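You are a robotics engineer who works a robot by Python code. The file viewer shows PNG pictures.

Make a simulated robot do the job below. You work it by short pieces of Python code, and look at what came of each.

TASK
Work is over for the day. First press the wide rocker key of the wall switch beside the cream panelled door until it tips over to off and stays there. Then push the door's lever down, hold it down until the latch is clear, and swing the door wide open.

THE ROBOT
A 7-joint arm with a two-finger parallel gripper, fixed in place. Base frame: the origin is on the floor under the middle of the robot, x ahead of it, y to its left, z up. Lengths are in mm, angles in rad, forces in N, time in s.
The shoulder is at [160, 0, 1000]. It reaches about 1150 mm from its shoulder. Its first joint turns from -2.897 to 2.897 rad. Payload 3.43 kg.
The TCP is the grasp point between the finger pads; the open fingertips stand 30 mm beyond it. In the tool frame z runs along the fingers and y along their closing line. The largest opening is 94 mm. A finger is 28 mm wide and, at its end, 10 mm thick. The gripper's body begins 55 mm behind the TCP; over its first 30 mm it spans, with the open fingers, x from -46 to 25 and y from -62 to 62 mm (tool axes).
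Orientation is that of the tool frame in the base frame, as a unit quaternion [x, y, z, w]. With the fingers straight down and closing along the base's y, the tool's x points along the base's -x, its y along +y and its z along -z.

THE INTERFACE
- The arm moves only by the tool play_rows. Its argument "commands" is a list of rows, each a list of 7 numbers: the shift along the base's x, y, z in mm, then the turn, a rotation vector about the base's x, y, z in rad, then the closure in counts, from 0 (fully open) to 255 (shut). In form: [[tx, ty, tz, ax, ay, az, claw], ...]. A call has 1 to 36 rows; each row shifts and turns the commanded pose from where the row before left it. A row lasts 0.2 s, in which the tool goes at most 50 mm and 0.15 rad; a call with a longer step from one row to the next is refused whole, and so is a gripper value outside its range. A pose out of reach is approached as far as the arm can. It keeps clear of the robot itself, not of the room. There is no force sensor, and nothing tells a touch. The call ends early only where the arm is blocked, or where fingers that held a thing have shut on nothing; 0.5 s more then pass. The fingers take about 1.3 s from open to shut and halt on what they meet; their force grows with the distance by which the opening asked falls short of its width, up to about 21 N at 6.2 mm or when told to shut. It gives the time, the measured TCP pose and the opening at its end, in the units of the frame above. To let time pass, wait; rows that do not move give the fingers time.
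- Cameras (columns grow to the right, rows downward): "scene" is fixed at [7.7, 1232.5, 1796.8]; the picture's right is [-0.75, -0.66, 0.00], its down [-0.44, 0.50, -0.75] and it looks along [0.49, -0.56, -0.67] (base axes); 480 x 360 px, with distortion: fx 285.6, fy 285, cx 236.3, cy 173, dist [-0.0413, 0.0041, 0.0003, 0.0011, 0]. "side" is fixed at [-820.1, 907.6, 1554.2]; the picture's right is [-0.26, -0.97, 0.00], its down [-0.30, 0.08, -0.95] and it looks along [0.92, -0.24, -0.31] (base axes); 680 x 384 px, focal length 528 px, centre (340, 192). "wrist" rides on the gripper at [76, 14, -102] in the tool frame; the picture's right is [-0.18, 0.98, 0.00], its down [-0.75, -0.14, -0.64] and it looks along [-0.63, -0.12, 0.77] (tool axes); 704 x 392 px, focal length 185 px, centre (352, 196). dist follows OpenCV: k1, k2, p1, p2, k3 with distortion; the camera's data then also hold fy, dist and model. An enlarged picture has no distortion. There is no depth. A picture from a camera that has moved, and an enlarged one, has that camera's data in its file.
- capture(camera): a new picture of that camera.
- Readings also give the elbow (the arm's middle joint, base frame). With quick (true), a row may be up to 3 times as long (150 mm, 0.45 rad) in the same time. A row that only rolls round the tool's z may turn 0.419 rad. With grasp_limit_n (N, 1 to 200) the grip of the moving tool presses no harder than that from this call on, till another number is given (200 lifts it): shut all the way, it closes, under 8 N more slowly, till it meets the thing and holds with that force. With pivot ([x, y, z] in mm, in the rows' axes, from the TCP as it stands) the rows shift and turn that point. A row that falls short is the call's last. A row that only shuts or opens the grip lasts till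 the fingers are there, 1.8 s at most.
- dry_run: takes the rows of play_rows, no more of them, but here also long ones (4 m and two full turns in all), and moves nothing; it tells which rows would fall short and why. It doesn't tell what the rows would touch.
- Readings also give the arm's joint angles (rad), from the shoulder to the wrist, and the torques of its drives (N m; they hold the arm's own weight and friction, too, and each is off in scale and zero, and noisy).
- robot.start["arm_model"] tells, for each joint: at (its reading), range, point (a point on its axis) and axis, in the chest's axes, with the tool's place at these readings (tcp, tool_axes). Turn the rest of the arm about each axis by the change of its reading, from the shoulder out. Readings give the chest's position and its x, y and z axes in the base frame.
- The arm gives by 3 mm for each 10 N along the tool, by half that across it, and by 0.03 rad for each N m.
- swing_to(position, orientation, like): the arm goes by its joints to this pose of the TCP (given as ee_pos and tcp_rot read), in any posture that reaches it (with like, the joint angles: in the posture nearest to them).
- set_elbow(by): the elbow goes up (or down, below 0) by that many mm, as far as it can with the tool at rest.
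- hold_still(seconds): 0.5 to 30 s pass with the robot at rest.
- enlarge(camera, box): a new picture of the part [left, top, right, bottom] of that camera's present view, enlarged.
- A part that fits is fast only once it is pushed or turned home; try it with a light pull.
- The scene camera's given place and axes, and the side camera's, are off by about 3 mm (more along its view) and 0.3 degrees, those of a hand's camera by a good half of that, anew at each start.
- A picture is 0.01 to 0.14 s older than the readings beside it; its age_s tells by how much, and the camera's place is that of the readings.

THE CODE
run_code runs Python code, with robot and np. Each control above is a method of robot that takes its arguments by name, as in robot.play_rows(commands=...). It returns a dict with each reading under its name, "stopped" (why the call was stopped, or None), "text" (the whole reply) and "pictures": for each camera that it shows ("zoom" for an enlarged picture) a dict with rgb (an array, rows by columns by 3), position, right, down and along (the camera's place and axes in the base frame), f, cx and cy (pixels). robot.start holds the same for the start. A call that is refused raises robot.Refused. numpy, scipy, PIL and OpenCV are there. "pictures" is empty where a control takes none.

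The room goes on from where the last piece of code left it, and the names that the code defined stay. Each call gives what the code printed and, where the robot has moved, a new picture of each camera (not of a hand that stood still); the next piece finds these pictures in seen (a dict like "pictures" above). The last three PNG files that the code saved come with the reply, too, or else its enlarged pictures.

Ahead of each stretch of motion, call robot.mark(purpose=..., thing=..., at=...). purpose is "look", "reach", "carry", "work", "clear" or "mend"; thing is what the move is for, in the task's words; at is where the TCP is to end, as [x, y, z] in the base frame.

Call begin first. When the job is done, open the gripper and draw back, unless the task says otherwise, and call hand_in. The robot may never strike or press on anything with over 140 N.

Request:
begin()

```text
The code runs in /workdir/runs/start0.
t: 0.0
ee_pos: [653.4, 177.4, 1311.0]
tcp_rot: [0.0, 1.0, 0.0, 0.001]
opening: 94.2
joint angles: [-0.326, 0.075, 0.021, 1.538, -0.002, 1.529, 0.347]
joint torques: [1.24, -16.79, -0.84, -18.18, -0.02, -0.21, 0.18]
elbow: [236.7, 25.7, 1494.0]
chest position: [161.1, 0.5, 998.9]
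chest axes: [[1.0, 0.0, -0.0005], [0.0, 1.0, 0.0], [0.0005, 0.0, 1.0]]
at 0 s; pictures: scene, wrist, side
```

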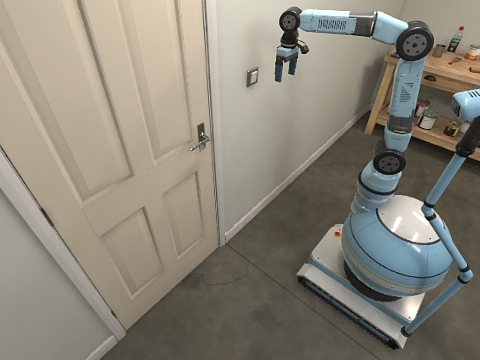

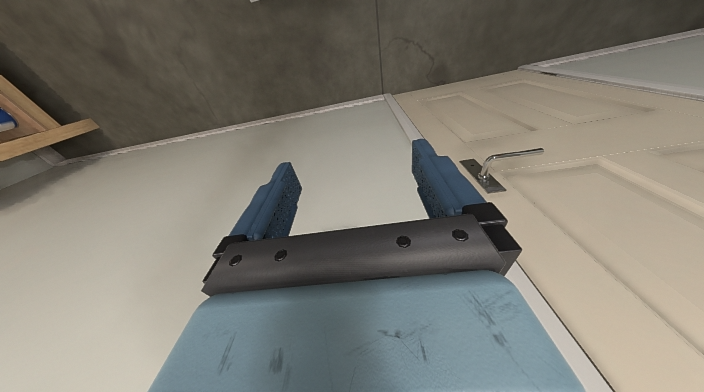

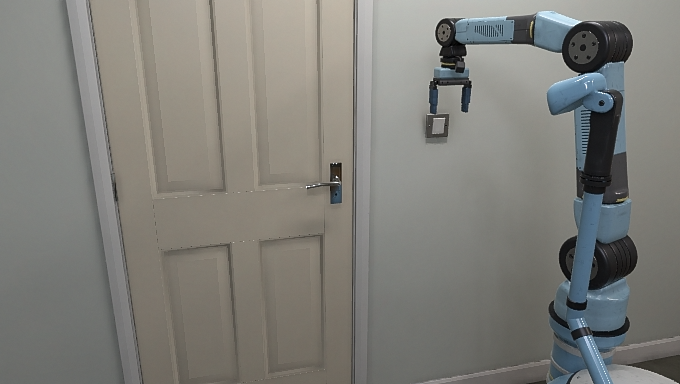

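```python
import json
print({k:(v if k not in('pictures',) else None) for k,v in robot.start.items()})
for k,p in robot.start['pictures'].items():
    print(k,{a:b for a,b in p.items() if a!='rgb'})
from PIL import Image
def save(p,name,scale=1):
    im=Image.fromarray(np.asarray(p['rgb']).astype('uint8'))
    if scale!=1: im=im.resize((int(im.width*scale),int(im.height*scale)),Image.LANCZOS)
    im.save(name)
z1=robot.enlarge(camera='side',box=[407,100,467,150])['pictures']['zoom']
z2=robot.enlarge(camera='side',box=[290,150,380,220])['pictures']['zoom']
z3=robot.enlarge(camera='scene',box=[227,55,277,100])['pictures']['zoom']
for z in (z1,z2,z3): print({a:(b if a!='rgb' else b.shape) for a,b in z.items()})
```

```text
{'stopped': None, 'text': 't: 0.0\nee_pos: [653.4, 177.4, 1311.0]\ntcp_rot: [0.0, 1.0, 0.0, 0.001]\nopening: 94.2\njoint angles: [-0.326, 0.075, 0.021, 1.538, -0.002, 1.529, 0.347]\njoint torques: [1.24, -16.79, -0.84, -18.18, -0.02, -0.21, 0.18]\nelbow: [236.7, 25.7, 1494.0]\nchest position: [161.1, 0.5, 998.9]\nchest axes: [[1.0, 0.0, -0.0005], [0.0, 1.0, 0.0], [0.0005, 0.0, 1.0]]', 't': 0.0, 'ee_pos': [653.4, 177.4, 1311.0], 'tcp_rot': [0.0, 1.0, 0.0, 0.001], 'opening': 94.2, 'joint angles': [-0.326, 0.075, 0.021, 1.538, -0.002, 1.529, 0.347], 'joint torques': [1.24, -16.79, -0.84, -18.18, -0.02, -0.21, 0.18], 'elbow': [236.7, 25.7, 1494.0], 'chest position': [161.1, 0.5, 998.9], 'chest axes': [[1.0, 0.0, -0.0005], [0.0, 1.0, 0.0], [0.0005, 0.0, 1.0]], 'pictures': None, 'arm_model': {'at': [-0.32638, 0.07435, 0.02112, 1.53816, -0.00157, 1.52908, 0.3475], 'range': [[-2.86234, 2.86234], [-1.46608, 2.05949], [-2.56563, 2.56563], [0.03491, 2.56563], [-2.86234, 2.86234], [-2.00713, 2.00713], [-3.00197, 3.00197]], 'point': [[-0.4, 0.0, -158.4], [-0.5, 0.0,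 1.6], [9.9, 3.5, 150.6], [74.5, 26.4, 495.2], [208.9, 75.0, 532.2], [491.2, 177.3, 519.9], [491.2, 177.3, 449.9]], 'axis': [[0.0005, 0.0, -1.0], [-0.3206, 0.9472, -0.0001], [0.0698, 0.0238, 0.9973], [-0.3405, 0.9402, 0.0014], [0.9394, 0.3403, -0.0411], [-0.3406, 0.9402, -0.0002], [0.0006, 0.0, -1.0]], 'slides': [False, False, False, False, False, False, False], 'tcp': [491.3, 177.3, 314.9], 'tool_axes': [[-1.0, 0.0, -0.0006], [0.0, 1.0, 0.0], [0.0006, 0.0, -1.0]]}}
scene {'position': array([   7.7, 1232.5, 1796.8]), 'right': array([-0.7522, -0.6589,  0.    ]), 'down': array([-0.4393,  0.5015, -0.7454]), 'along': array([ 0.4911, -0.5607, -0.6666]), 'f': 285.6, 'cx': 236.3, 'cy': 173.0, 'fy': 285.0, 'dist': array([-0.0413,  0.0041,  0.0003,  0.0011,  0.    ]), 'model': 'radial', 'age_s': 0.018}
wrist {'position': array([ 575.9,  191.7, 1413.6]), 'right': array([ 1.838e-01,  9.830e-01, -4.000e-04]), 'down': array([ 0.7544, -0.1407,  0.6412]), 'along': array([ 0.6302, -0.1181, -0.7674]), 'f': 185.0, 'cx': 352.0, 'cy': 196.0, 'age_s': 0.039}
side {'position': array([-820.1,  907.6, 1554.2]), 'right': array([-0.2565, -0.9665,  0.    ]), 'down': array([-0.2971,  0.0788, -0.9516]), 'along': array([ 0.9198, -0.2441, -0.3073]), 'f': 527.5, 'cx': 340.0, 'cy': 192.0, 'age_s': 0.041}
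{'position': array([-820.1,  907.6, 1554.2]), 'right': array([-0.2565, -0.9665,  0.    ]), 'down': array([-0.2971,  0.0788, -0.9516]), 'along': array([ 0.9198, -0.2441, -0.3073]), 'f': 4051.3, 'cx': -405.0, 'cy': 706.6, 'age_s': 0.041, 'rgb': (384, 680, 3)}
{'position': array([-820.1,  907.6, 1554.2]), 'right': array([-0.2565, -0.9665,  0.    ]), 'down': array([-0.2971,  0.0788, -0.9516]), 'along': array([ 0.9198, -0.2441, -0.3073]), 'f': 2893.8, 'cx': 367.4, 'cy': 230.4, 'age_s': 0.041, 'rgb': (384, 680, 3)}
{'position': array([   7.7, 1232.5, 1796.8]), 'right': array([-0.7522, -0.6589,  0.    ]), 'down': array([-0.4393,  0.5015, -0.7454]), 'along': array([ 0.4911, -0.5607, -0.6666]), 'f': 2232.6, 'cx': 116.4, 'cy': 931.9, 'age_s': 0.018, 'rgb': (358, 480, 3)}
at 0 s; pictures: 002_zoom.png, 003_zoom.png, 004_zoom.png
```

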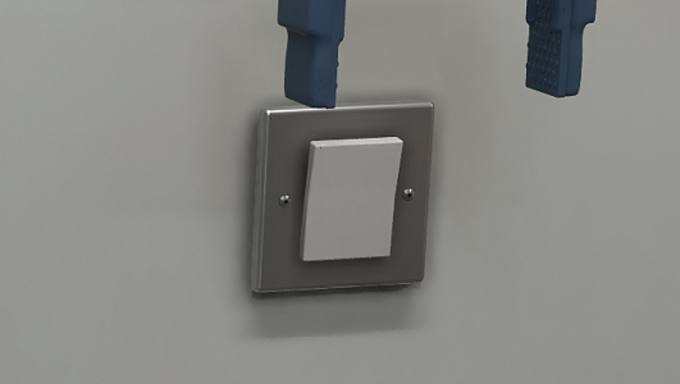

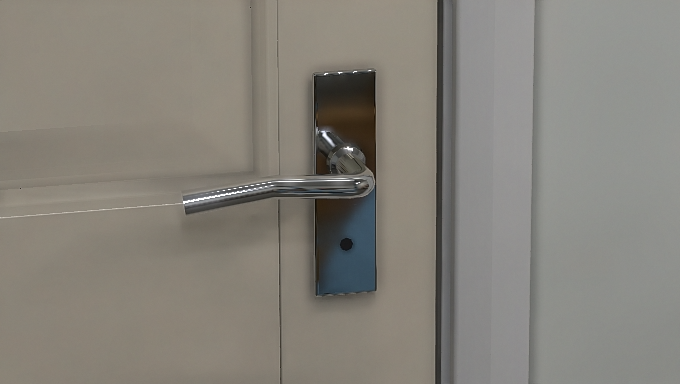

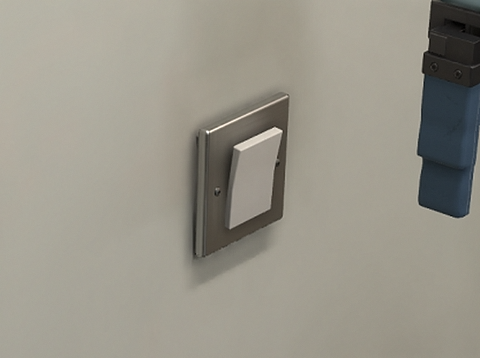

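```python
import cv2
def ray(p,u,v):
    if 'dist' in p and p.get('dist') is not None:
        K=np.array([[p['f'],0,p['cx']],[0,p.get('fy',p['f']),p['cy']],[0,0,1]])
        x,y=cv2.undistortPoints(np.array([[[u,v]]],float),K,np.array(p['dist']))[0,0]
    else:
        x=(u-p['cx'])/p['f'];y=(v-p['cy'])/p.get('fy',p['f'])
    d=np.array(p['along'])+x*np.array(p['right'])+y*np.array(p['down'])
    return np.array(p['position'],float),d/np.linalg.norm(d)
def tri(*obs):
    A=np.zeros((3,3));b=np.zeros(3);R=[ray(*o) for o in obs]
    for o,d in R:
        M=np.eye(3)-np.outer(d,d);A+=M;b+=M@o
    X=np.linalg.solve(A,b)
    return X.round(1),[round(float(np.linalg.norm(np.cross(X-o,d))),1) for o,d in R]
def proj(p,X):
    d=np.array(X,float)-p['position']
    z=d@p['along'];x=d@p['right']/z;y=d@p['down']/z
    if p.get('dist') is not None:
        k1,k2,p1,p2,k3=p['dist'];r=x*x+y*y;s=1+k1*r+k2*r*r
        x,y=x*s+2*p1*x*y+p2*(r+2*x*x),y*s+p1*(r+2*y*y)+2*p2*x*y
    return np.array([p['cx']+p['f']*x,p['cy']+p.get('fy',p['f'])*y])
for n,a,b in [('screwL',(284.5,201),(217.5,191.5)),('screwR',(408,193.5),(277,162)),('keyTL',(314,146),(239,151)),('keyTR',(403,142),(282,131)),('keyBL',(303,260),(230,229)),('keyBR',(390,255),(271,207)),('plTL',(265,111),(207,132)),('plTR',(434,104),(289,95)),('plBL',(257,291),(203,257)),('plBR',(423,280),(282,216))]:
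    print(n,tri((z1,*a),(z3,*b)))
z4=robot.enlarge(camera='scene',box=[175,115,230,160])['pictures']['zoom']
z5=robot.enlarge(camera='wrist',box=[445,130,565,205])['pictures']['zoom']
z6=robot.enlarge(camera='scene',box=[0,170,240,350])['pictures']['zoom']
```

```text
screwL (array([ 879.2,  133.4, 1196.7]), [7.9, 7.9])
screwR (array([ 878.5,   71.9, 1197.2]), [8.0, 8.0])
keyTL (array([ 869.8,  124.4, 1223.3]), [7.9, 7.9])
keyTR (array([ 869.3,   80.5, 1223.2]), [8.0, 8.0])
keyBL (array([ 874.6,  124.7, 1169.7]), [7.9, 7.9])
keyBR (array([ 875.2,   80.6, 1169.8]), [7.7, 7.7])
plTL (array([ 880.5,  144.5, 1238.7]), [7.6, 7.6])
plTR (array([ 880. ,   60.7, 1238.1]), [7.9, 7.9])
plBL (array([ 881.2,  143.9, 1155. ]), [7.9, 7.9])
plBR (array([ 880.5,   60.6, 1155.6]), [8.1, 8.1])
at 0 s; pictures: 005_zoom.png, 006_zoom.png, 007_zoom.png
```

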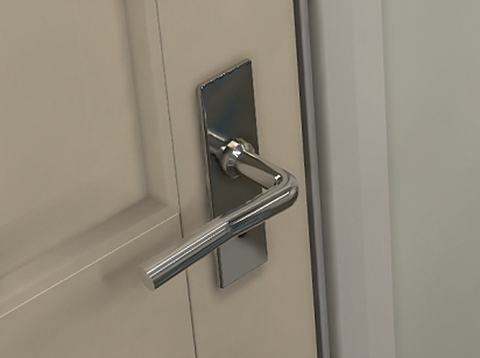

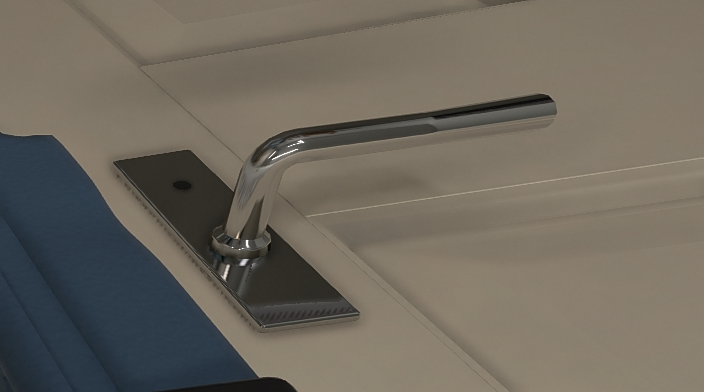

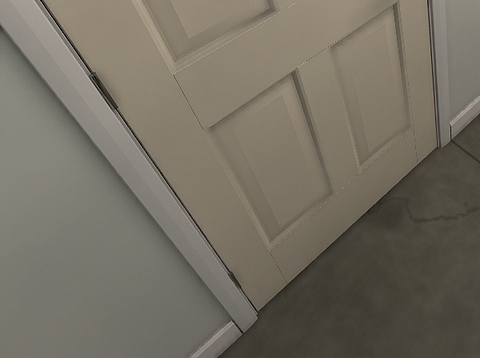

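```python
z7=robot.enlarge(camera='scene',box=[262,42,312,88])['pictures']['zoom']
z8=robot.enlarge(camera='side',box=[420,68,480,120])['pictures']['zoom']
z9=robot.enlarge(camera='side',box=[85,160,145,215])['pictures']['zoom']
for n,a,b,c in [('TL',(313,73),(199,86),(359,314)),('TR',(375,71),(251,60),(263,327)),('BL',(316,296),(222,288),(190,149)),('BR',(377,290),(267,260),(113,162)),('hole',(346,244),(243,234),(182,185)),('tip',(184,202),(147,279),(553,108))]:
    print(n,tri((z2,*a),(z4,*b),(z5,*c)),tri((z2,*a),(z5,*c)),tri((z4,*b),(z5,*c)))
```

```text
TL (array([ 896.5,  491. , 1081. ]), [7.7, 7.7, 1.1]) (array([ 893. ,  487.1, 1087. ]), [2.2, 2.2]) (array([ 899.3,  493.8, 1074.6]), [2.3, 2.3])
TR (array([ 895.1,  450.9, 1080.9]), [6.9, 7.7, 1.2]) (array([ 892.2,  447.5, 1086.7]), [1.2, 1.2]) (array([ 897.9,  453.3, 1074.9]), [3.1, 3.1])
BL (array([895.2, 491.1, 933. ]), [7.7, 8.4, 1.1]) (array([892.2, 487. , 940. ]), [0.6, 0.6]) (array([898.4, 494.1, 925.2]), [2.7, 2.7])
BR (array([895.8, 450.6, 932.9]), [8.3, 9.1, 1.2]) (array([892.1, 446.5, 940.8]), [0.3, 0.3]) (array([899.5, 453.6, 924.3]), [2.9, 2.9])
hole (array([893.9, 471.1, 966.3]), [8.3, 9.5, 1.8]) (array([891.3, 467. , 973.8]), [0.8, 0.8]) (array([897.4, 474. , 957.9]), [3.7, 3.7])
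tip (array([ 844.3,  587.5, 1020.5]), [7.7, 8.4, 1.4]) (array([ 841.9,  582.5, 1026.6]), [0.2, 0.2]) (array([ 846.5,  591.9, 1014.6]), [3.0, 3.0])
at 0 s; pictures: 008_zoom.png, 009_zoom.png, 010_zoom.png
```

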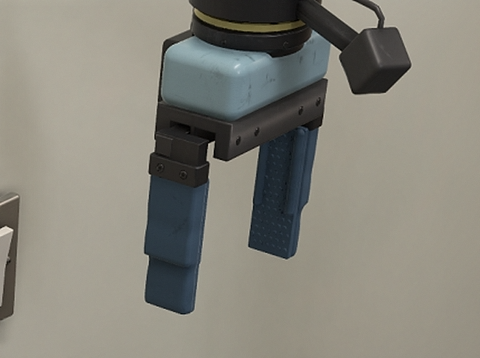

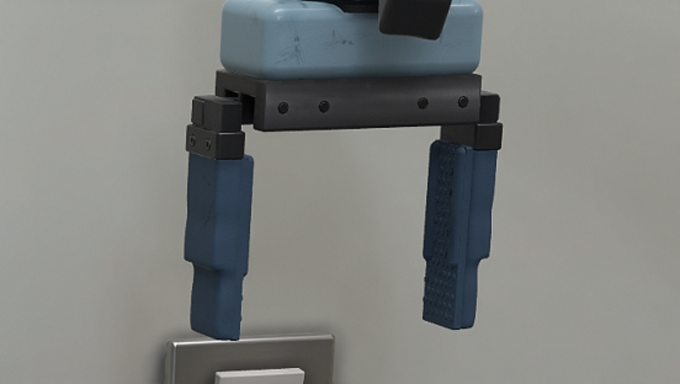

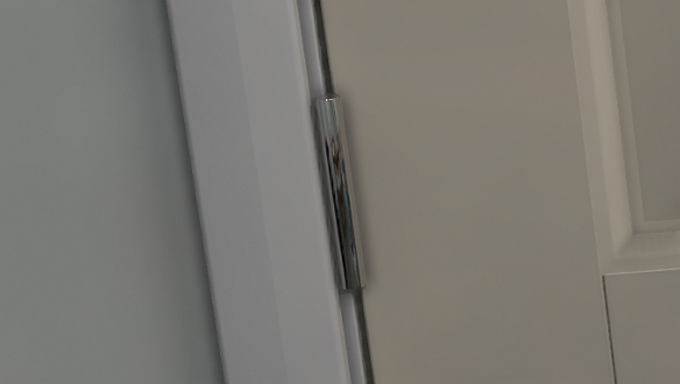

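```python
from PIL import ImageDraw
tcp=np.array([653.4,177.4,1311.0])
def overlay(p,pts,name,lines=(),s=2):
    im=Image.fromarray(np.asarray(p['rgb']).astype('uint8')).resize((p['rgb'].shape[1]*s,p['rgb'].shape[0]*s),Image.LANCZOS)
    d=ImageDraw.Draw(im)
    for X in pts:
        u,v=(proj(p,X))*s
        d.ellipse([u-2,v-2,u+2,v+2],fill='red')
    for a,b in lines:
        d.line([*(proj(p,a)*s),*(proj(p,b)*s)],fill='lime')
    im.save(name)
pts=[tcp+[dx,dy,-30] for dx in(-14,14) for dy in(-57,-47,47,57)]
overlay(z7,pts,'a.png');overlay(z8,pts,'b.png');overlay(robot.start['pictures']['wrist'],pts,'c.png')
for X in pts: print(X,proj(z7,X).round(1),proj(z8,X).round(1))
```

```text
[ 639.4  120.4 1281. ] [289.  242.5] [457.8 348.5]
[ 639.4  130.4 1281. ] [279.7 247.7] [435.9 349.5]
[ 639.4  224.4 1281. ] [188.1 298.6] [226.9 359.5]
[ 639.4  234.4 1281. ] [177.9 304.3] [204.3 360.6]
[ 667.4  120.4 1281. ] [249. 230.] [426.3 337.7]
[ 667.4  130.4 1281. ] [239.6 235.1] [404.7 338.7]
[ 667.4  224.4 1281. ] [147.4 284.9] [198.5 348.3]
[ 667.4  234.4 1281. ] [137.1 290.4] [176.2 349.4]
at 0 s; pictures: a.png, b.png, c.png
```

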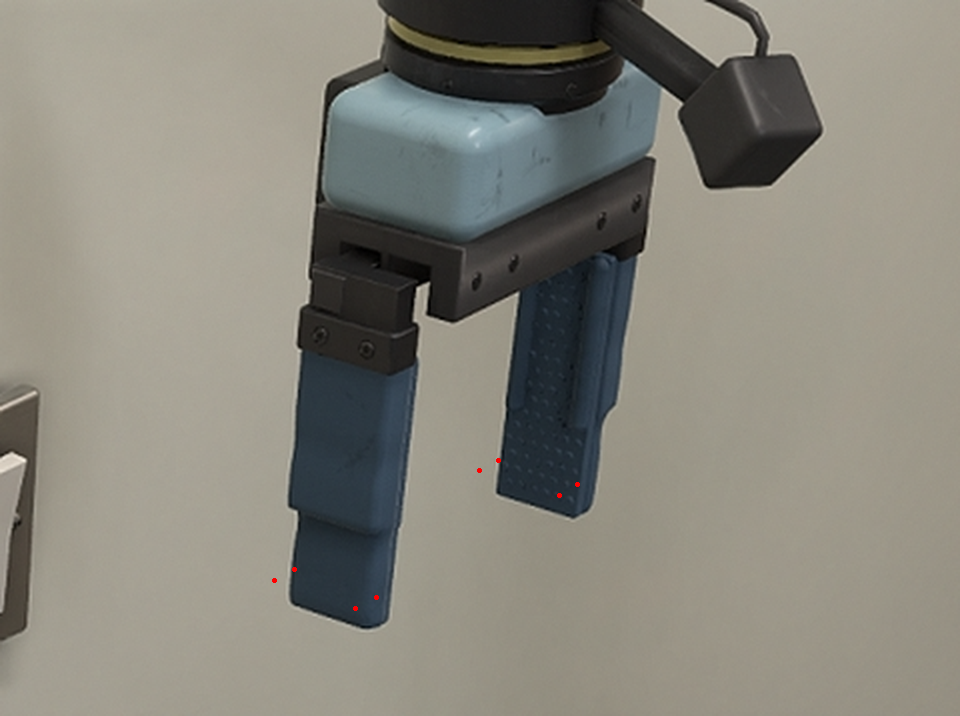

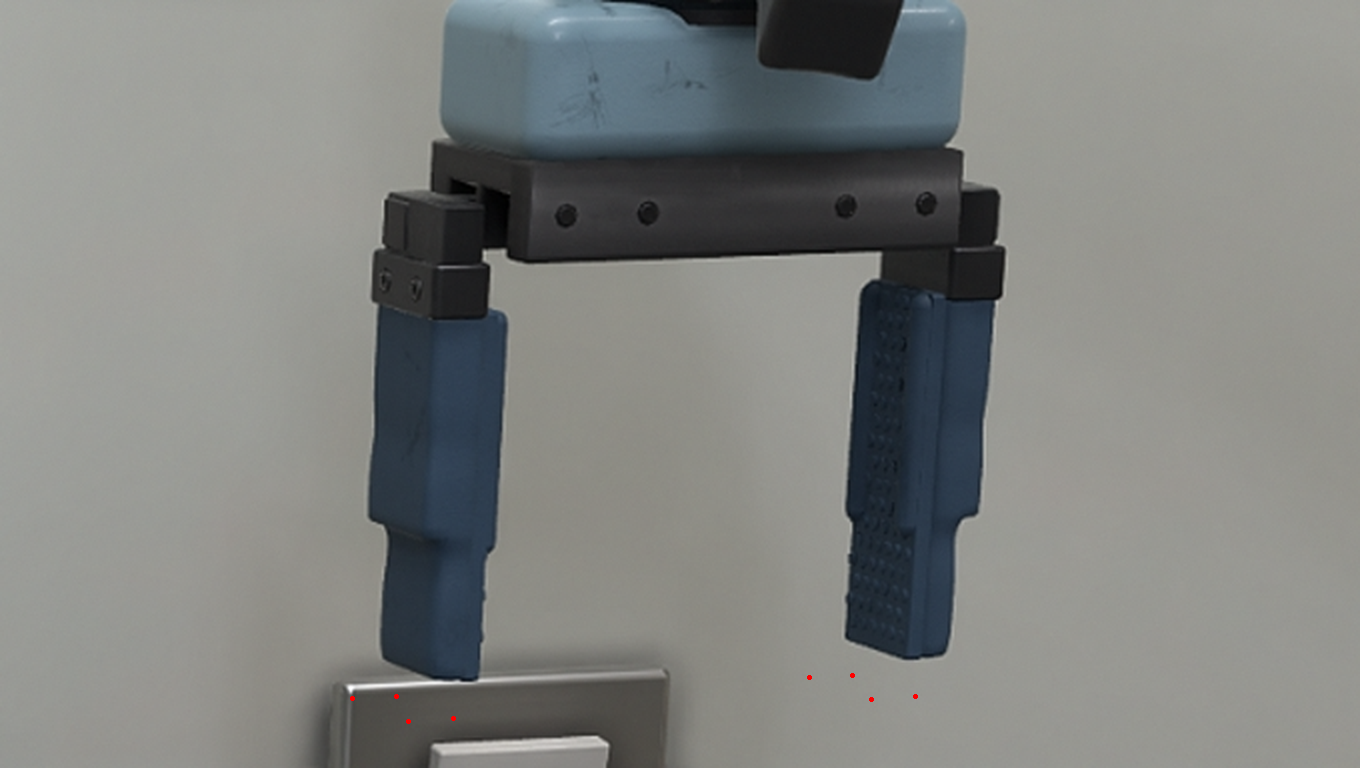

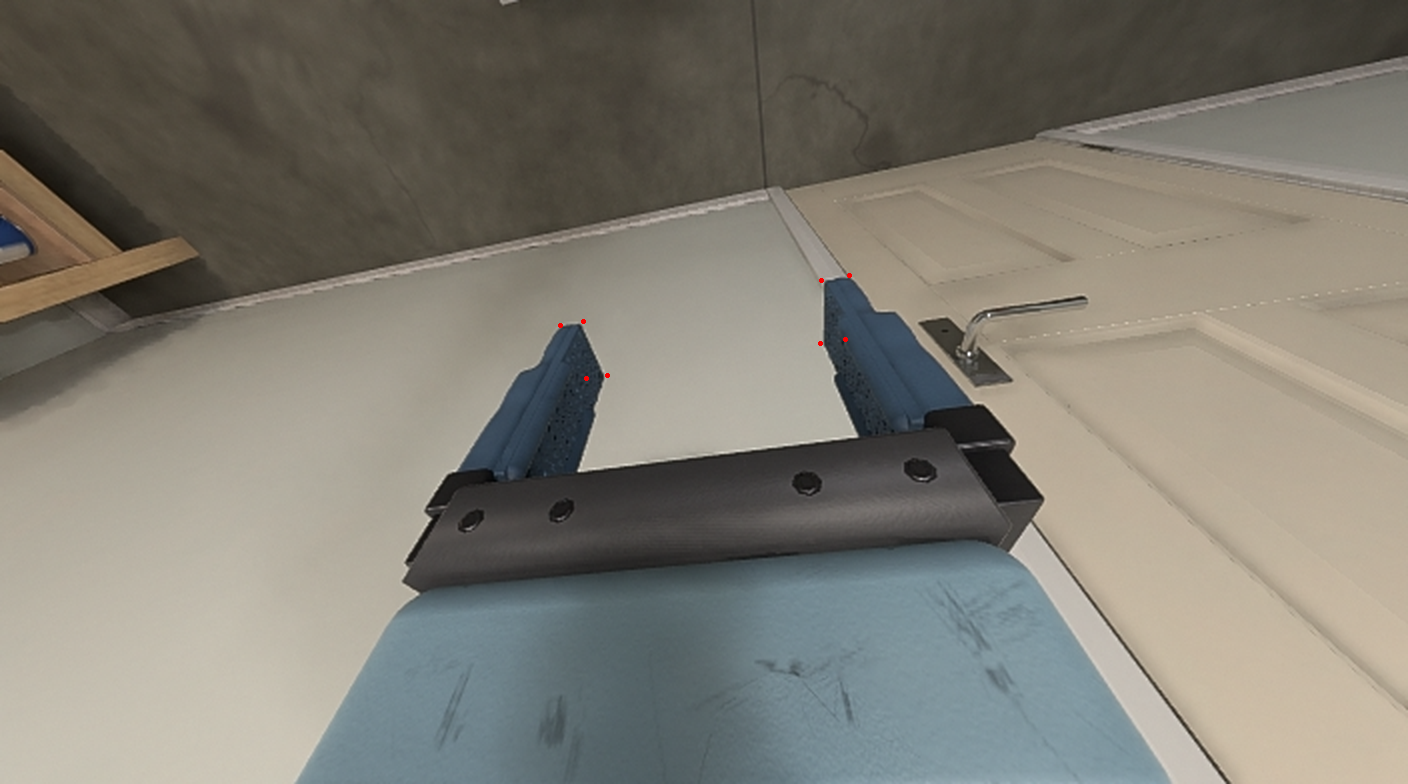

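```python
from scipy.optimize import least_squares
from scipy.spatial.transform import Rotation as Rot
z10=robot.enlarge(camera='scene',box=[22,195,72,240])['pictures']['zoom']
z11=robot.enlarge(camera='scene',box=[90,295,145,345])['pictures']['zoom']
z12=robot.enlarge(camera='scene',box=[190,220,245,265])['pictures']['zoom']
```

```text
at 0 s; pictures: 011_zoom.png, 012_zoom.png, 013_zoom.png
```

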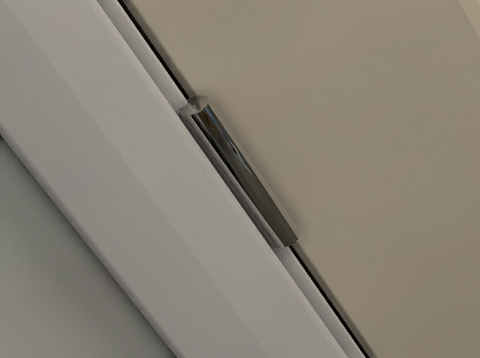

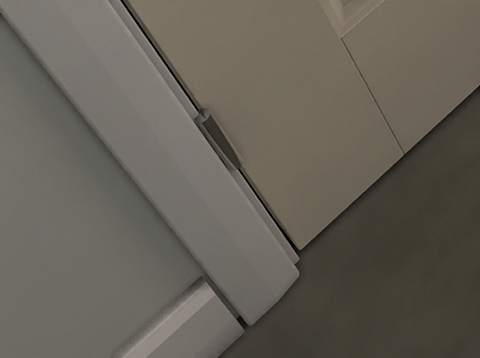

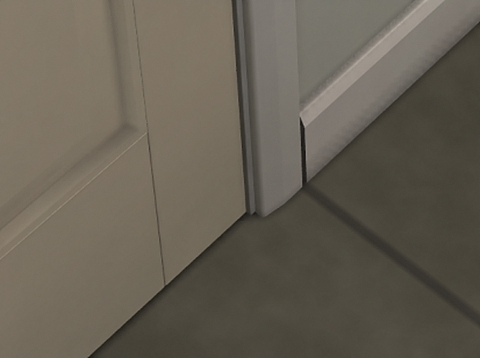

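```python
def corr(p,c):
    q=dict(p);R=Rot.from_rotvec(c[3:6]).as_matrix()
    q['position']=np.array(p['position'])+c[:3]
    for k in('right','down','along'): q[k]=R@np.array(p[k])
    return q
W0=robot.start['pictures']['wrist']
# cam idx 0 scene 1 side 2 wrist
tracks={}
for n,a,b in [('screwL',(284.5,201),(217.5,191.5)),('screwR',(408,193.5),(277,162)),('keyTL',(314,146),(239,151)),('keyTR',(403,142),(282,131)),('keyBL',(303,260),(230,229)),('keyBR',(390,255),(271,207))]:
    tracks[n]=[(1,z1,a),(0,z3,b)]
for n,a,b,c in [('TL',(313,73),(199,86),(359,314)),('TR',(375,71),(251,60),(263,327)),('BL',(316,296),(222,288),(190,149)),('BR',(377,290),(267,260),(113,162)),('tip',(184,202),(147,279),(553,108))]:
    tracks[n]=[(1,z2,a),(0,z4,b),(2,z5,c)]
tracks['hingeT']=[(1,z9,(328,97)),(0,z10,(198,104))]
tracks['hingeB']=[(1,z9,(351,287)),(0,z10,(287,238))]
known=[(0,z7,tcp+[14,-47,-30],(248.5,247)),(0,z7,tcp+[-14,-47,-30],(288,260)),(0,z7,tcp+[14,57,-30],(144.5,302.5)),(0,z7,tcp+[-14,57,-30],(186,316.5)),
(1,z8,tcp+[14,-47,-30],(422,319)),(1,z8,tcp+[-14,-57,-30],(474,328)),(1,z8,tcp+[14,57,-30],(190,329.5)),(1,z8,tcp+[-14,47,-30],(240.5,340))]
names=list(tracks)
X0=np.concatenate([np.zeros(18)]+[tri(*[(p,*uv) for _,p,uv in tracks[n]])[0] for n in names])
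def res(x):
    C=x[:18].reshape(3,6);P=x[18:].reshape(-1,3);r=[]
    for i,s in enumerate((1,1,.6)): r+=list(C[i,:3]/(3*s))+list(C[i,3:]/(0.0052*s))
    for n,X in zip(names,P):
        for i,p,uv in tracks[n]: r+=list((proj(corr(p,C[i]),X)-uv)/2)
    for i,p,X,uv in known: r+=list((proj(corr(p,C[i]),X)-uv)/2)
    return np.array(r)
s=least_squares(res,X0,x_scale='jac');CC=s.x[:18].reshape(3,6);print(CC.round(4),s.cost)
for n,X in zip(names,s.x[18:].reshape(-1,3)): print(n,X.round(1))
def onplane(p,u,v,ax,val):
    o,d=ray(p,u,v);return (o+d*(val-o[ax])/d[ax]).round(1)
S=lambda p:corr(p,CC[0]);D=lambda p:corr(p,CC[1])
print('door corners',onplane(S(z11),300,250,2,8),onplane(S(z12),246,212,2,8),onplane(S(z11),248,326,2,0),onplane(S(z12),304,186,2,0))
print('collar',tri((D(z2),346,160),(S(z4),238,158),(corr(z5,CC[2]),241,238)))
print('bend',tri((D(z2),362,185),(S(z4),287,188),(corr(z5,CC[2]),270,155)))
print('kink',tri((D(z2),272,187),(S(z4),222,229),(corr(z5,CC[2]),432,128)))
save(robot.start['pictures']['scene'],'a.png',3);save(robot.start['pictures']['side'],'b.png',2)
```

```text
[[ 2.6366e+00 -2.1058e+00  1.4150e-01 -3.5000e-03 -1.2000e-03  3.7000e-03]
 [-1.4948e+00  5.1080e-01 -5.0680e-01  3.8000e-03  3.2000e-03  3.3000e-03]
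 [ 6.8590e-01 -2.5700e-01  1.8980e-01 -8.0000e-04 -1.4000e-03 -4.0000e-04]] 5.94594990479301
screwL [ 891.9  130.6 1191.7]
screwR [ 891.7   68.5 1192. ]
keyTL [ 882.4  121.6 1218.5]
keyTR [ 882.2   77.3 1218.2]
keyBL [ 887.4  121.8 1164.4]
keyBR [ 888.3   77.3 1164.3]
TL [ 902.3  493.3 1077.3]
TR [ 901.3  453.  1077.3]
BL [901.1 493.1 928.7]
BR [902.  452.4 928.4]
tip [ 848.9  590.3 1017.5]
hingeT [ 901.4 1195.5 1093.4]
hingeB [ 902.5 1197.  1002.9]
door corners [ 902.6 1196.8    8. ] [901.6 417.3   8. ] [ 887.4 1258.     0. ] [884.6 357.1   0. ]
collar (array([ 897. ,  473.2, 1019.7]), [1.2, 0.3, 1.1])
bend (array([ 852.3,  474.8, 1017.7]), [0.2, 0.9, 0.7])
kink (array([ 844.9,  534.9, 1024.2]), [1.1, 0.1, 1.0])
at 0 s; pictures: a.png, b.png
```

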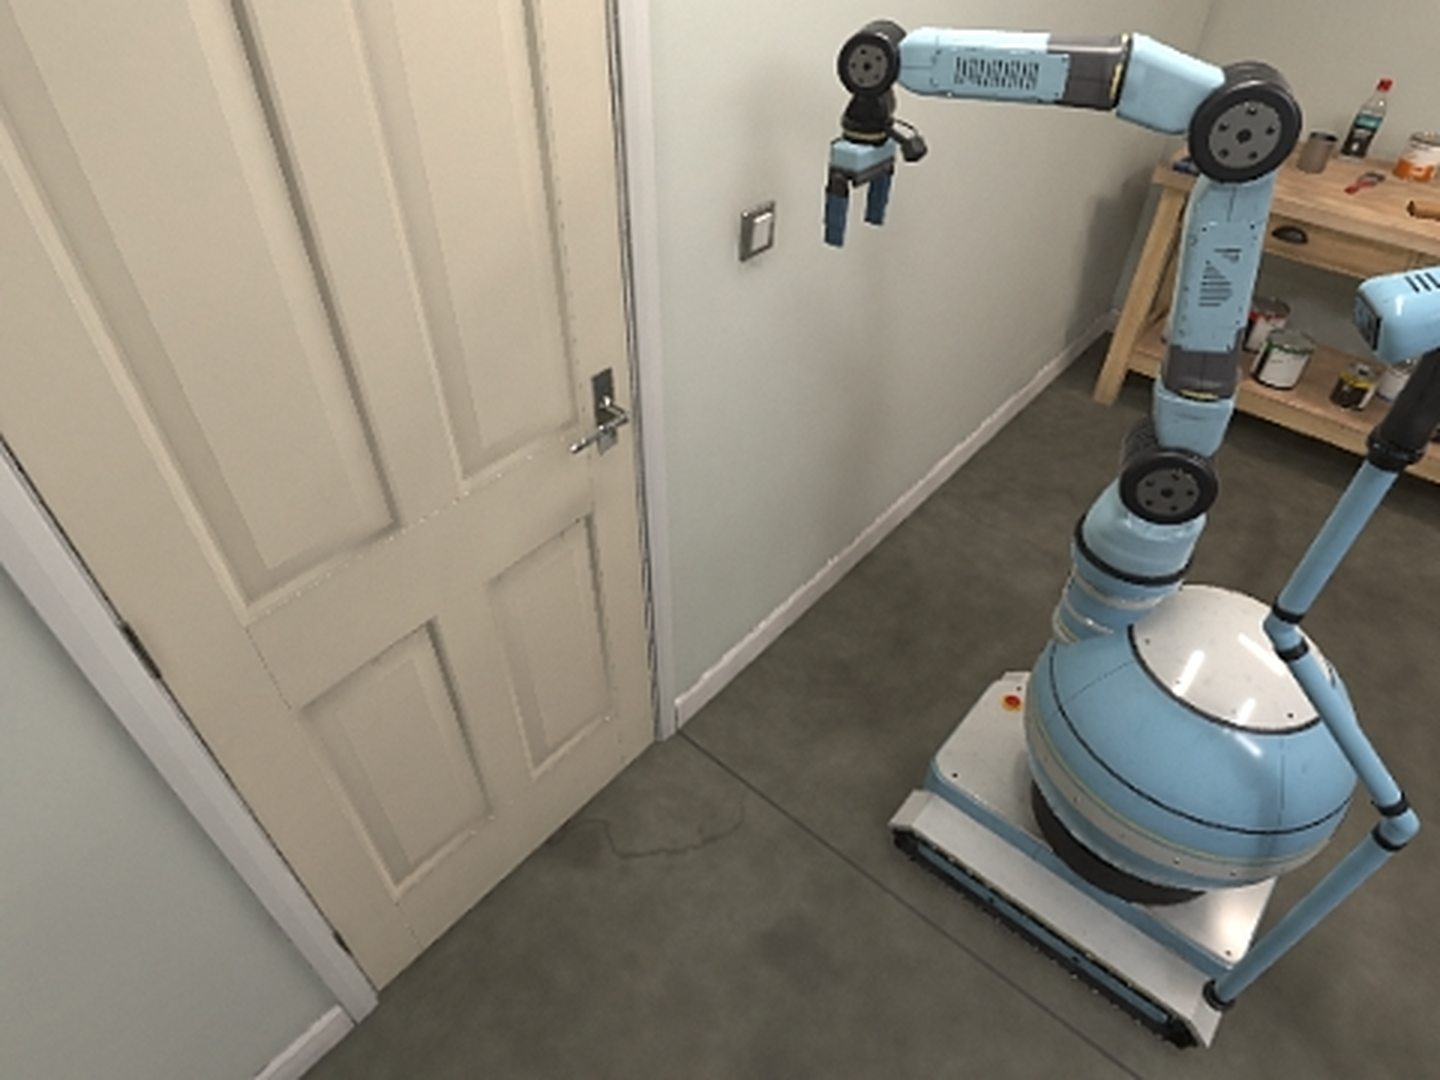

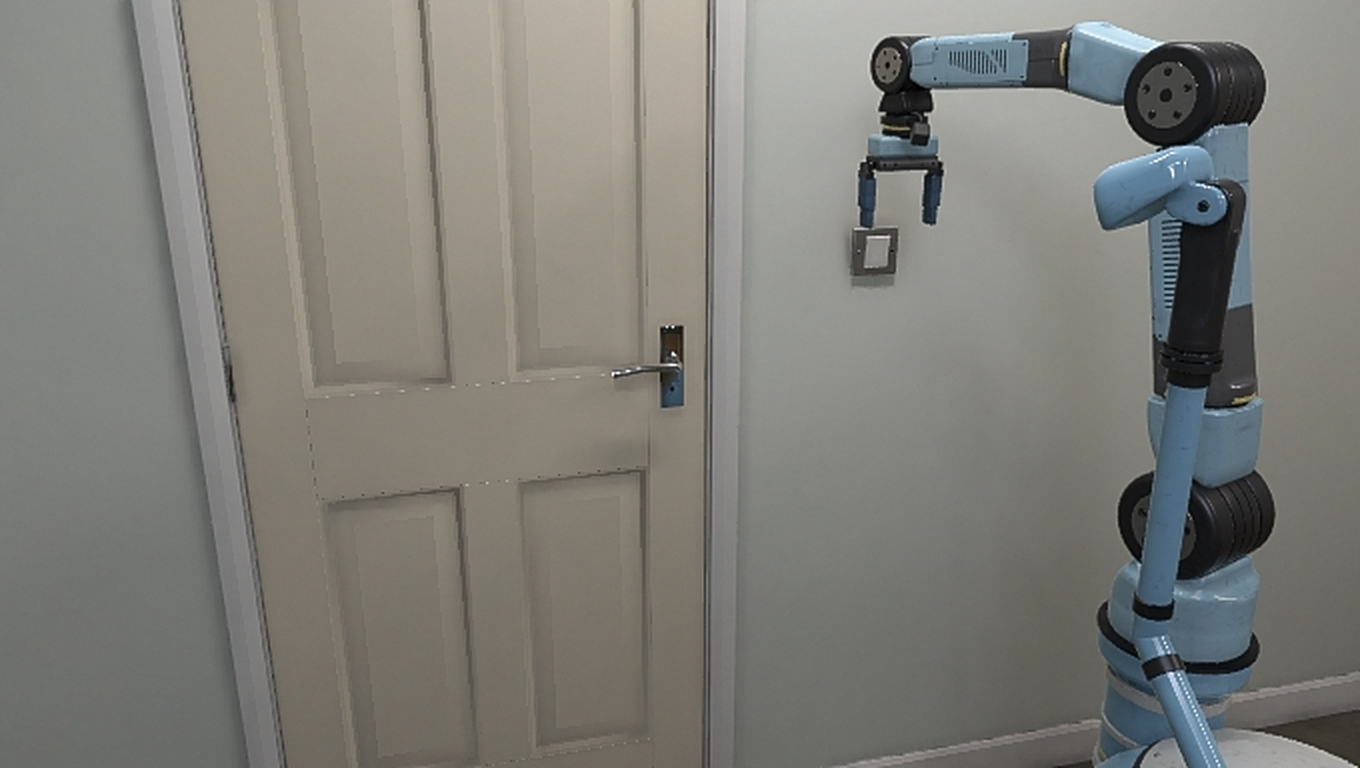

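```python
from scipy.spatial.transform import Slerp
from scipy.interpolate import CubicSpline, PchipInterpolator
AM=robot.start['arm_model'];CH=np.array(robot.start['chest position']);CA=np.array(robot.start['chest axes']).T
def fk(q):
    R=np.eye(3);t=np.zeros(3);pts=[]
    for i in range(7):
        p=np.array(AM['point'][i]);a=np.array(AM['axis'][i]);a=a/np.linalg.norm(a)
        pts.append(CH+CA@(R@p+t))
        Ri=Rot.from_rotvec(a*(q[i]-AM['at'][i])).as_matrix()
        t=t+R@(p-Ri@p);R=R@Ri
    return CH+CA@(R@np.array(AM['tcp'])+t),Rot.from_matrix(CA@R@np.array(AM['tool_axes']).T),np.array(pts)
def ori(head,down,roll):
    # heading about z, tilt below horizontal, roll about tool z (deg); roll 0 = closing line level
    return Rot.from_euler('z',head,degrees=True)*Rot.from_euler('y',90+down,degrees=True)*Rot.from_euler('z',roll,degrees=True)
cmdP=np.array(robot.start['ee_pos'],float);cmdR=Rot.from_quat(robot.start['tcp_rot'])
def mkrows(poses,P=None,R=None):
    P=cmdP if P is None else P;R=cmdR if R is None else R;rows=[]
    for p,r,g in poses:
        rows.append([*map(float,np.array(p)-P),*map(float,(r*R.inv()).as_rotvec()),int(round(g))]);P=np.array(p);R=r
    return rows
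def stat(rows):
    a=np.array(rows);print(len(a),'rows; max step',np.linalg.norm(a[:,:3],axis=1).max().round(1),np.linalg.norm(a[:,3:6],axis=1).max().round(3))
def play(poses,**k):
    global cmdP,cmdR,last
    rows=mkrows(poses);stat(rows)
    last=robot.play_rows(commands=rows,**k)
    cmdP=np.array(poses[-1][0],float);cmdR=poses[-1][1]
    print(last['text']);print('stopped',last['stopped'],'err',(np.array(last['ee_pos'])-cmdP).round(1),(Rot.from_quat(last['tcp_rot'])*cmdR.inv()).as_rotvec().round(3))
    return last
def ease(n,a=.3):
    t=np.linspace(0,1,2001);v=np.minimum(1,np.minimum(t,1-t)/a);v=np.sin(v*np.pi/2);s=np.cumsum(v);s=(s-s[0])/(s[-1]-s[0])
    return np.interp(np.arange(1,n+1)/n,t,s)
print((ori(0,90,0)*cmdR.inv()).magnitude())
Rs=ori(0,15,0);edge=Rs.apply([-14,0,30]);print(edge)
Ppre=np.array([883-35,99.5,1210])-edge
poses1=[(cmdP+(Ppre-cmdP)*s,Slerp([0,1],Rot.concatenate([cmdR,Rs]))(s),min(255,255*s*1.4)) for s in ease(13)]
rows=mkrows(poses1);stat(rows);print(robot.dry_run(commands=rows))
```

```text
0.0019999993333336113
[32.60124142  0.          5.75839021]
13 rows; max step 20.6 0.129
{'stopped': None, 'text': 'every row is in reach', 'every row is in reach': '', 'pictures': {}}
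at 0 s; pictures: scene, wrist, side
```

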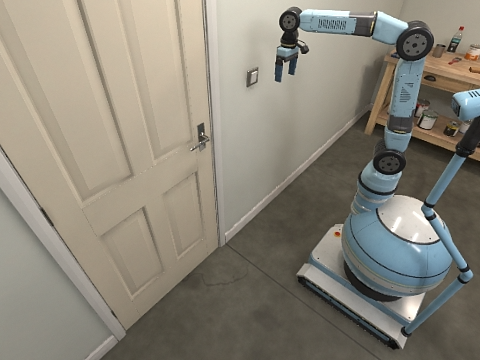

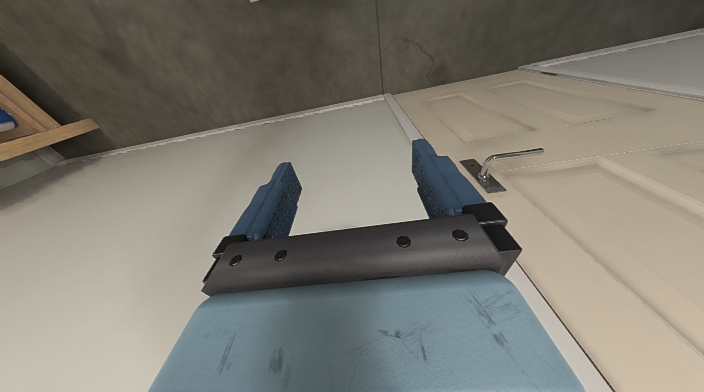

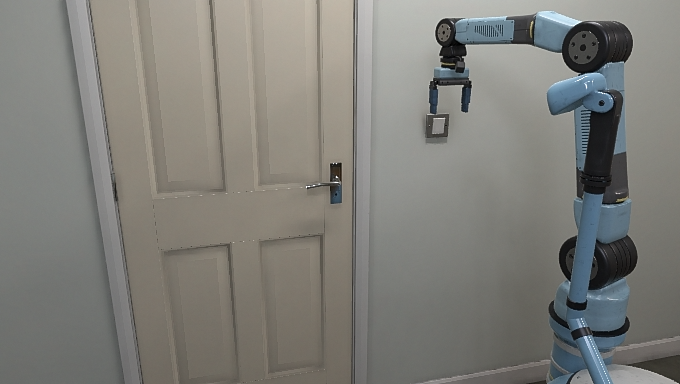

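```python
RNG=np.array(AM['range'])
def ik(q,P,R,it=30):
    q=np.array(q,float)
    for _ in range(it):
        p,r,_p=fk(q);e=np.r_[(P-p)/1000,(R*r.inv()).as_rotvec()*.3]
        if np.linalg.norm(e)<1e-4:break
        J=np.zeros((6,7))
        for i in range(7):
            d=q.copy();d[i]+=1e-4;p2,r2,_p=fk(d);J[:,i]=np.r_[(p2-p)/1000,(r2*r.inv()).as_rotvec()*.3]/1e-4
        q=np.clip(q+J.T@np.linalg.solve(J@J.T+1e-4*np.eye(6),e),RNG[:,0],RNG[:,1])
    return q,np.linalg.norm(e)*1000
def sim(q,poses,every=2):
    for i,(p,r,g) in enumerate(poses):
        q,e=ik(q,p,r)
        if i%every==0 or i==len(poses)-1: print(i,np.round(p),q.round(2),round(e,1),fk(q)[2][3].round())
    return q
HG=np.array([901,1196,0.]);SP=np.array([849,473,1019.])
def doorpose(P,R,lev,th):
    A=Rot.from_euler('x',-lev,degrees=True);B=Rot.from_euler('z',-th,degrees=True)
    p=SP+A.apply(P-SP);return HG+B.apply(p-HG),B*A*R
def line(P0,R0,P1,R1,n,g): 
    sl=Slerp([0,1],Rot.concatenate([R0,R1]));return [(P0+(P1-P0)*s,sl(min(s,1)),g) for s in ease(n)]
q=sim(AM['at'],poses1,3)
Pg=np.array([849,556,1020.]);Rg=ori(25,0,90);print(Rg.as_matrix().round(2))
q=sim(q,line(Ppre,Rs,Pg,Rg,16,0),3)
q=sim(q,[(*doorpose(Pg,Rg,l,0),255) for l in range(0,41,5)],4)
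q=sim(q,[(*doorpose(Pg,Rg,max(0,40-3*t),t),255) for t in range(0,61,3)],2)
```

```text
0 [ 657.  176. 1309.] [-0.33  0.07  0.02  1.55 -0.01  1.49  0.35] 0.0 [ 234.   26. 1494.]
3 [ 695.  158. 1284.] [-0.32  0.01  0.01  1.7  -0.12  1.11  0.36] 0.0 [ 207.   16. 1498.]
6 [ 742.  135. 1252.] [-0.3  -0.02 -0.01  1.9  -0.35  0.59  0.51] 0.1 [ 192.   10. 1499.]
9 [ 790.  112. 1221.] [-0.26  0.03 -0.01  2.07 -1.77  0.22  1.89] 0.0 [ 215.   14. 1497.]
12 [ 815.  100. 1204.] [-0.22  0.1  -0.    2.13 -2.64  0.44  2.73] 0.0 [ 249.   20. 1492.]
[[-0.42 -0.    0.91]
 [ 0.91  0.    0.42]
 [-0.    1.    0.  ]]
0 [ 816.  105. 1202.] [-0.22  0.1   0.    2.13 -2.63  0.44  2.75] 0.1 [ 252.   21. 1492.]
3 [ 821.  182. 1171.] [-0.19  0.18  0.16  2.11 -2.62  0.5   3.  ] 1.6 [ 287.   32. 1483.]
6 [ 830.  291. 1127.] [ 0.32  0.49  0.99  2.05 -2.5   0.79  3.  ] 0.1 [ 414.  -45. 1429.]
9 [ 838.  401. 1083.] [ 0.28  0.98  1.33  1.95 -2.65  1.11  3.  ] 0.1 [ 574.  -77. 1271.]
12 [ 845.  507. 1040.] [ 0.13  1.41  1.53  1.8  -2.86  1.24  3.  ] 33.7 [ 654.  -20. 1077.]
15 [ 849.  556. 1020.] [ 0.04  1.56  1.61  1.71 -2.86  1.22  3.  ] 87.7 [ 660.   23. 1005.]
0 [ 849.  556. 1020.] [ 0.04  1.56  1.61  1.71 -2.86  1.22  3.  ] 87.7 [ 660.   23. 1005.]
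4 [849. 551. 992.] [ 0.02  1.35  1.39  1.69 -2.86  1.2   2.98] 0.6 [ 649.   33. 1100.]
8 [849. 537. 966.] [-0.01  1.26  1.29  1.69 -2.67  1.21  2.72] 0.0 [ 638.   44. 1142.]
0 [849. 537. 966.] [-0.01  1.26  1.29  1.69 -2.67  1.21  2.72] 0.0 [ 638.   44. 1142.]
2 [782. 559. 989.] [-0.05  1.33  1.39  1.79 -2.8   1.46  3.  ] 0.1 [ 643.   68. 1112.]
4 [ 717.  581. 1014.] [-0.13  1.48  1.54  1.84 -2.86  1.73  3.  ] 77.2 [ 647.  108. 1042.]
6 [ 654.  603. 1020.] [-0.26  1.49  1.54  1.83 -2.86  1.95  3.  ] 101.7 [ 630.  169. 1039.]
8 [ 593.  632. 1020.] [-0.41  1.48  1.52  1.77 -2.86  2.01  3.  ] 115.4 [ 600.  236. 1042.]
10 [ 536.  668. 1020.] [-0.57  1.48  1.5   1.66 -2.86  2.01  3.  ] 148.8 [ 555.  304. 1045.]
12 [ 483.  709. 1020.] [-0.74  1.47  1.47  1.49 -2.86  2.01  3.  ] 176.2 [ 498.  367. 1046.]
14 [ 434.  755. 1020.] [-0.92  1.47  1.43  1.25 -2.86  2.01  3.  ] 184.6 [ 426.  422. 1045.]
16 [ 391.  806. 1020.] [-1.14  1.48  1.39  0.88 -2.86  2.01  3.  ] 162.2 [ 331.  469. 1038.]
18 [ 353.  862. 1020.] [-1.26  1.46  1.29  0.66 -2.83  2.01  3.  ] 53.9 [ 272.  486. 1045.]
20 [ 321.  921. 1020.] [ 2.86 -1.47  2.57  0.03  2.86 -2.01 -2.45] 1309.6 [ 647.  116. 1017.]
at 0 s; pictures: none, as the robot has not moved
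```

```python
def sm(x): x=np.clip(x,0,1);return x*x*(3-2*x)
Rs=ori(5,10,0);edge=Rs.apply([-14,0,30]);print(edge)
Ppre=np.array([883-35,101,1210])-edge
poses1=[]
for s in ease(13):
    p=cmdP+(Ppre-cmdP)*s
    h=np.degrees(np.arctan2(p[1],p[0]-161));h0=np.degrees(np.arctan2(cmdP[1],cmdP[0]-161))
    h=h+(5-h)*sm((s-.72)/.28)
    poses1.append((p,ori(h,90-80*s,h0*(1-s)),min(255,255*s*1.4)))
print((ori(h0,90,h0)*cmdR.inv()).magnitude())
stat(mkrows(poses1))
q=sim(AM['at'],poses1,1)
q=sim(q,line(Ppre,Rs,Pg,Rg,16,0),3)
q=sim(q,[(*doorpose(Pg,Rg,l,0),255) for l in range(0,41,5)],4)
q=sim(q,[(*doorpose(Pg,Rg,max(0,40-3*t),t),255) for t in range(0,55,3)],2)
```

```text
[31.85363138  2.78683164  8.57786321]
0.0019999993333336182
13 rows; max step 20.8 0.142
0 [ 657.  176. 1309.] [-0.32  0.07  0.02  1.56 -0.    1.49  0.34] 0.0 [ 233.   26. 1494.]
1 [ 666.  171. 1303.] [-0.31  0.05  0.01  1.59 -0.    1.39  0.32] 0.0 [ 225.   22. 1496.]
2 [ 679.  165. 1294.] [-0.3   0.02  0.    1.65  0.    1.25  0.29] 0.0 [ 213.   17. 1497.]
3 [ 695.  157. 1283.] [-0.29 -0.   -0.01  1.72  0.    1.07  0.26] 0.0 [ 201.   12. 1499.]
4 [ 711.  149. 1272.] [-0.28 -0.02 -0.02  1.8   0.    0.88  0.22] 0.0 [ 191.    9. 1499.]
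5 [ 727.  142. 1262.] [-0.27 -0.04 -0.03  1.87 -0.    0.68  0.19] 0.0 [ 185.    6. 1500.]
6 [ 743.  134. 1251.] [-0.26 -0.04 -0.04  1.94 -0.    0.48  0.16] 0.0 [ 183.    5. 1500.]
7 [ 759.  126. 1240.] [-0.26 -0.03 -0.05  2.   -0.    0.26  0.13] 0.0 [ 187.    5. 1500.]
8 [ 775.  118. 1229.] [-0.24 -0.01 -0.05  2.06 -0.05  0.05  0.14] 0.1 [ 197.    7. 1499.]
9 [ 791.  111. 1219.] [-0.21  0.02 -0.02  2.11  0.26 -0.18 -0.18] 0.0 [ 214.   11. 1498.]
10 [ 804.  104. 1210.] [-0.21  0.06 -0.02  2.15  0.23 -0.37 -0.16] 0.1 [ 234.   15. 1495.]
11 [ 813.  100. 1204.] [-0.2   0.1  -0.02  2.16  0.18 -0.49 -0.14] 0.0 [ 250.   18. 1492.]
12 [ 816.   98. 1201.] [-0.2   0.11 -0.02  2.17  0.17 -0.54 -0.13] 0.0 [ 256.   18. 1491.]
0 [ 817.  104. 1199.] [-0.2   0.12 -0.02  2.17  0.17 -0.54 -0.11] 0.0 [ 259.   20. 1490.]
3 [ 822.  181. 1169.] [-0.25  0.19  0.06  2.14  0.27 -0.59  0.08] 0.0 [ 293.   37. 1481.]
6 [ 830.  291. 1125.] [-0.3   0.33  0.19  2.07  0.35 -0.7   0.37] 0.0 [ 352.   68. 1457.]
9 [ 838.  400. 1082.] [-0.34  0.51  0.32  1.96  0.38 -0.83  0.66] 0.0 [ 419.  106. 1415.]
12 [ 845.  506. 1040.] [-0.38  0.71  0.44  1.79  0.38 -0.97  0.9 ] 0.0 [ 484.  150. 1352.]
15 [ 849.  556. 1020.] [-0.41  0.82  0.49  1.7   0.36 -1.02  1.01] 0.1 [ 510.  174. 1314.]
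0 [ 849.  556. 1020.] [-0.41  0.82  0.49  1.7   0.36 -1.02  1.01] 0.1 [ 510.  174. 1314.]
4 [849. 551. 992.] [-0.48  0.79  0.38  1.69  0.49 -0.89  0.69] 0.0 [ 492.  192. 1322.]
8 [849. 537. 966.] [-0.57  0.77  0.25  1.69  0.66 -0.77  0.34] 0.0 [ 471.  214. 1329.]
0 [849. 537. 966.] [-0.57  0.77  0.25  1.69  0.66 -0.77  0.34] 0.0 [ 471.  214. 1329.]
2 [782. 559. 989.] [-0.6   0.74  0.36  1.79  0.7  -1.02  0.62] 0.0 [ 455.  220. 1340.]
4 [ 717.  581. 1014.] [-0.66  0.74  0.44  1.83  0.78 -1.29  0.87] 0.0 [ 438.  239. 1341.]
6 [ 654.  603. 1020.] [-0.76  0.76  0.48  1.82  0.93 -1.47  0.88] 0.0 [ 416.  269. 1336.]
8 [ 593.  632. 1020.] [-0.86  0.8   0.51  1.75  1.08 -1.62  0.83] 0.0 [ 393.  304. 1322.]
10 [ 536.  668. 1020.] [-0.97  0.85  0.53  1.64  1.2  -1.76  0.78] 0.0 [ 369.  343. 1300.]
12 [ 483.  709. 1020.] [-1.08  0.93  0.54  1.46  1.28 -1.89  0.72] 0.0 [ 339.  384. 1267.]
14 [ 434.  755. 1020.] [-1.2   1.04  0.52  1.23  1.33 -2.    0.62] 0.0 [ 303.  425. 1222.]
16 [ 391.  806. 1020.] [-1.41  1.15  0.3   0.88  1.49 -2.01  0.48] 1.5 [ 225.  468. 1166.]
18 [ 353.  862. 1020.] [-1.55  1.22  0.07  0.7   1.66 -2.01  0.39] 20.5 [ 167.  483. 1131.]
at 0 s; pictures: none, as the robot has not moved
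```

```python
print(robot.dry_run(commands=mkrows(poses1))['text'])
robot.mark(purpose='reach',thing='wide rocker key of the wall switch',at=[float(v) for v in Ppre])
r=play(poses1)
w1=robot.capture(camera='wrist')['pictures']['wrist']
za=robot.enlarge(camera='scene',box=[232,55,287,100])['pictures']['zoom']
zb=robot.enlarge(camera='side',box=[412,100,472,150])['pictures']['zoom']
zc=robot.enlarge(camera='wrist',box=[252,80,452,220])['pictures']['zoom']
```

```text
every row is in reach
13 rows; max step 20.8 0.142
t: 6.3
ee_pos: [814.3, 98.5, 1203.6]
tcp_rot: [-0.035, 0.767, 0.027, 0.641]
opening: 0.0
joint angles: [0.719, 0.171, 0.976, 2.164, 0.344, -0.562, -0.41]
joint torques: [1.47, -12.97, 1.83, -17.15, -0.2, -1.42, 0.18]
elbow: [262.7, -44.0, 1488.4]
joints allow a turn about the tool's z of: [5.585, -2.793]
chest position: [161.1, 0.5, 999.0]
chest axes: [[1.0, 0.0, -0.0005], [0.0, 1.0, 0.0], [0.0005, 0.0, 1.0]]
stopped None err [-1.8  0.3  2.2] [-0.004  0.004  0.001]
at 6 s; pictures: scene, wrist, side, 019_zoom.png, 020_zoom.png, 021_zoom.png
```

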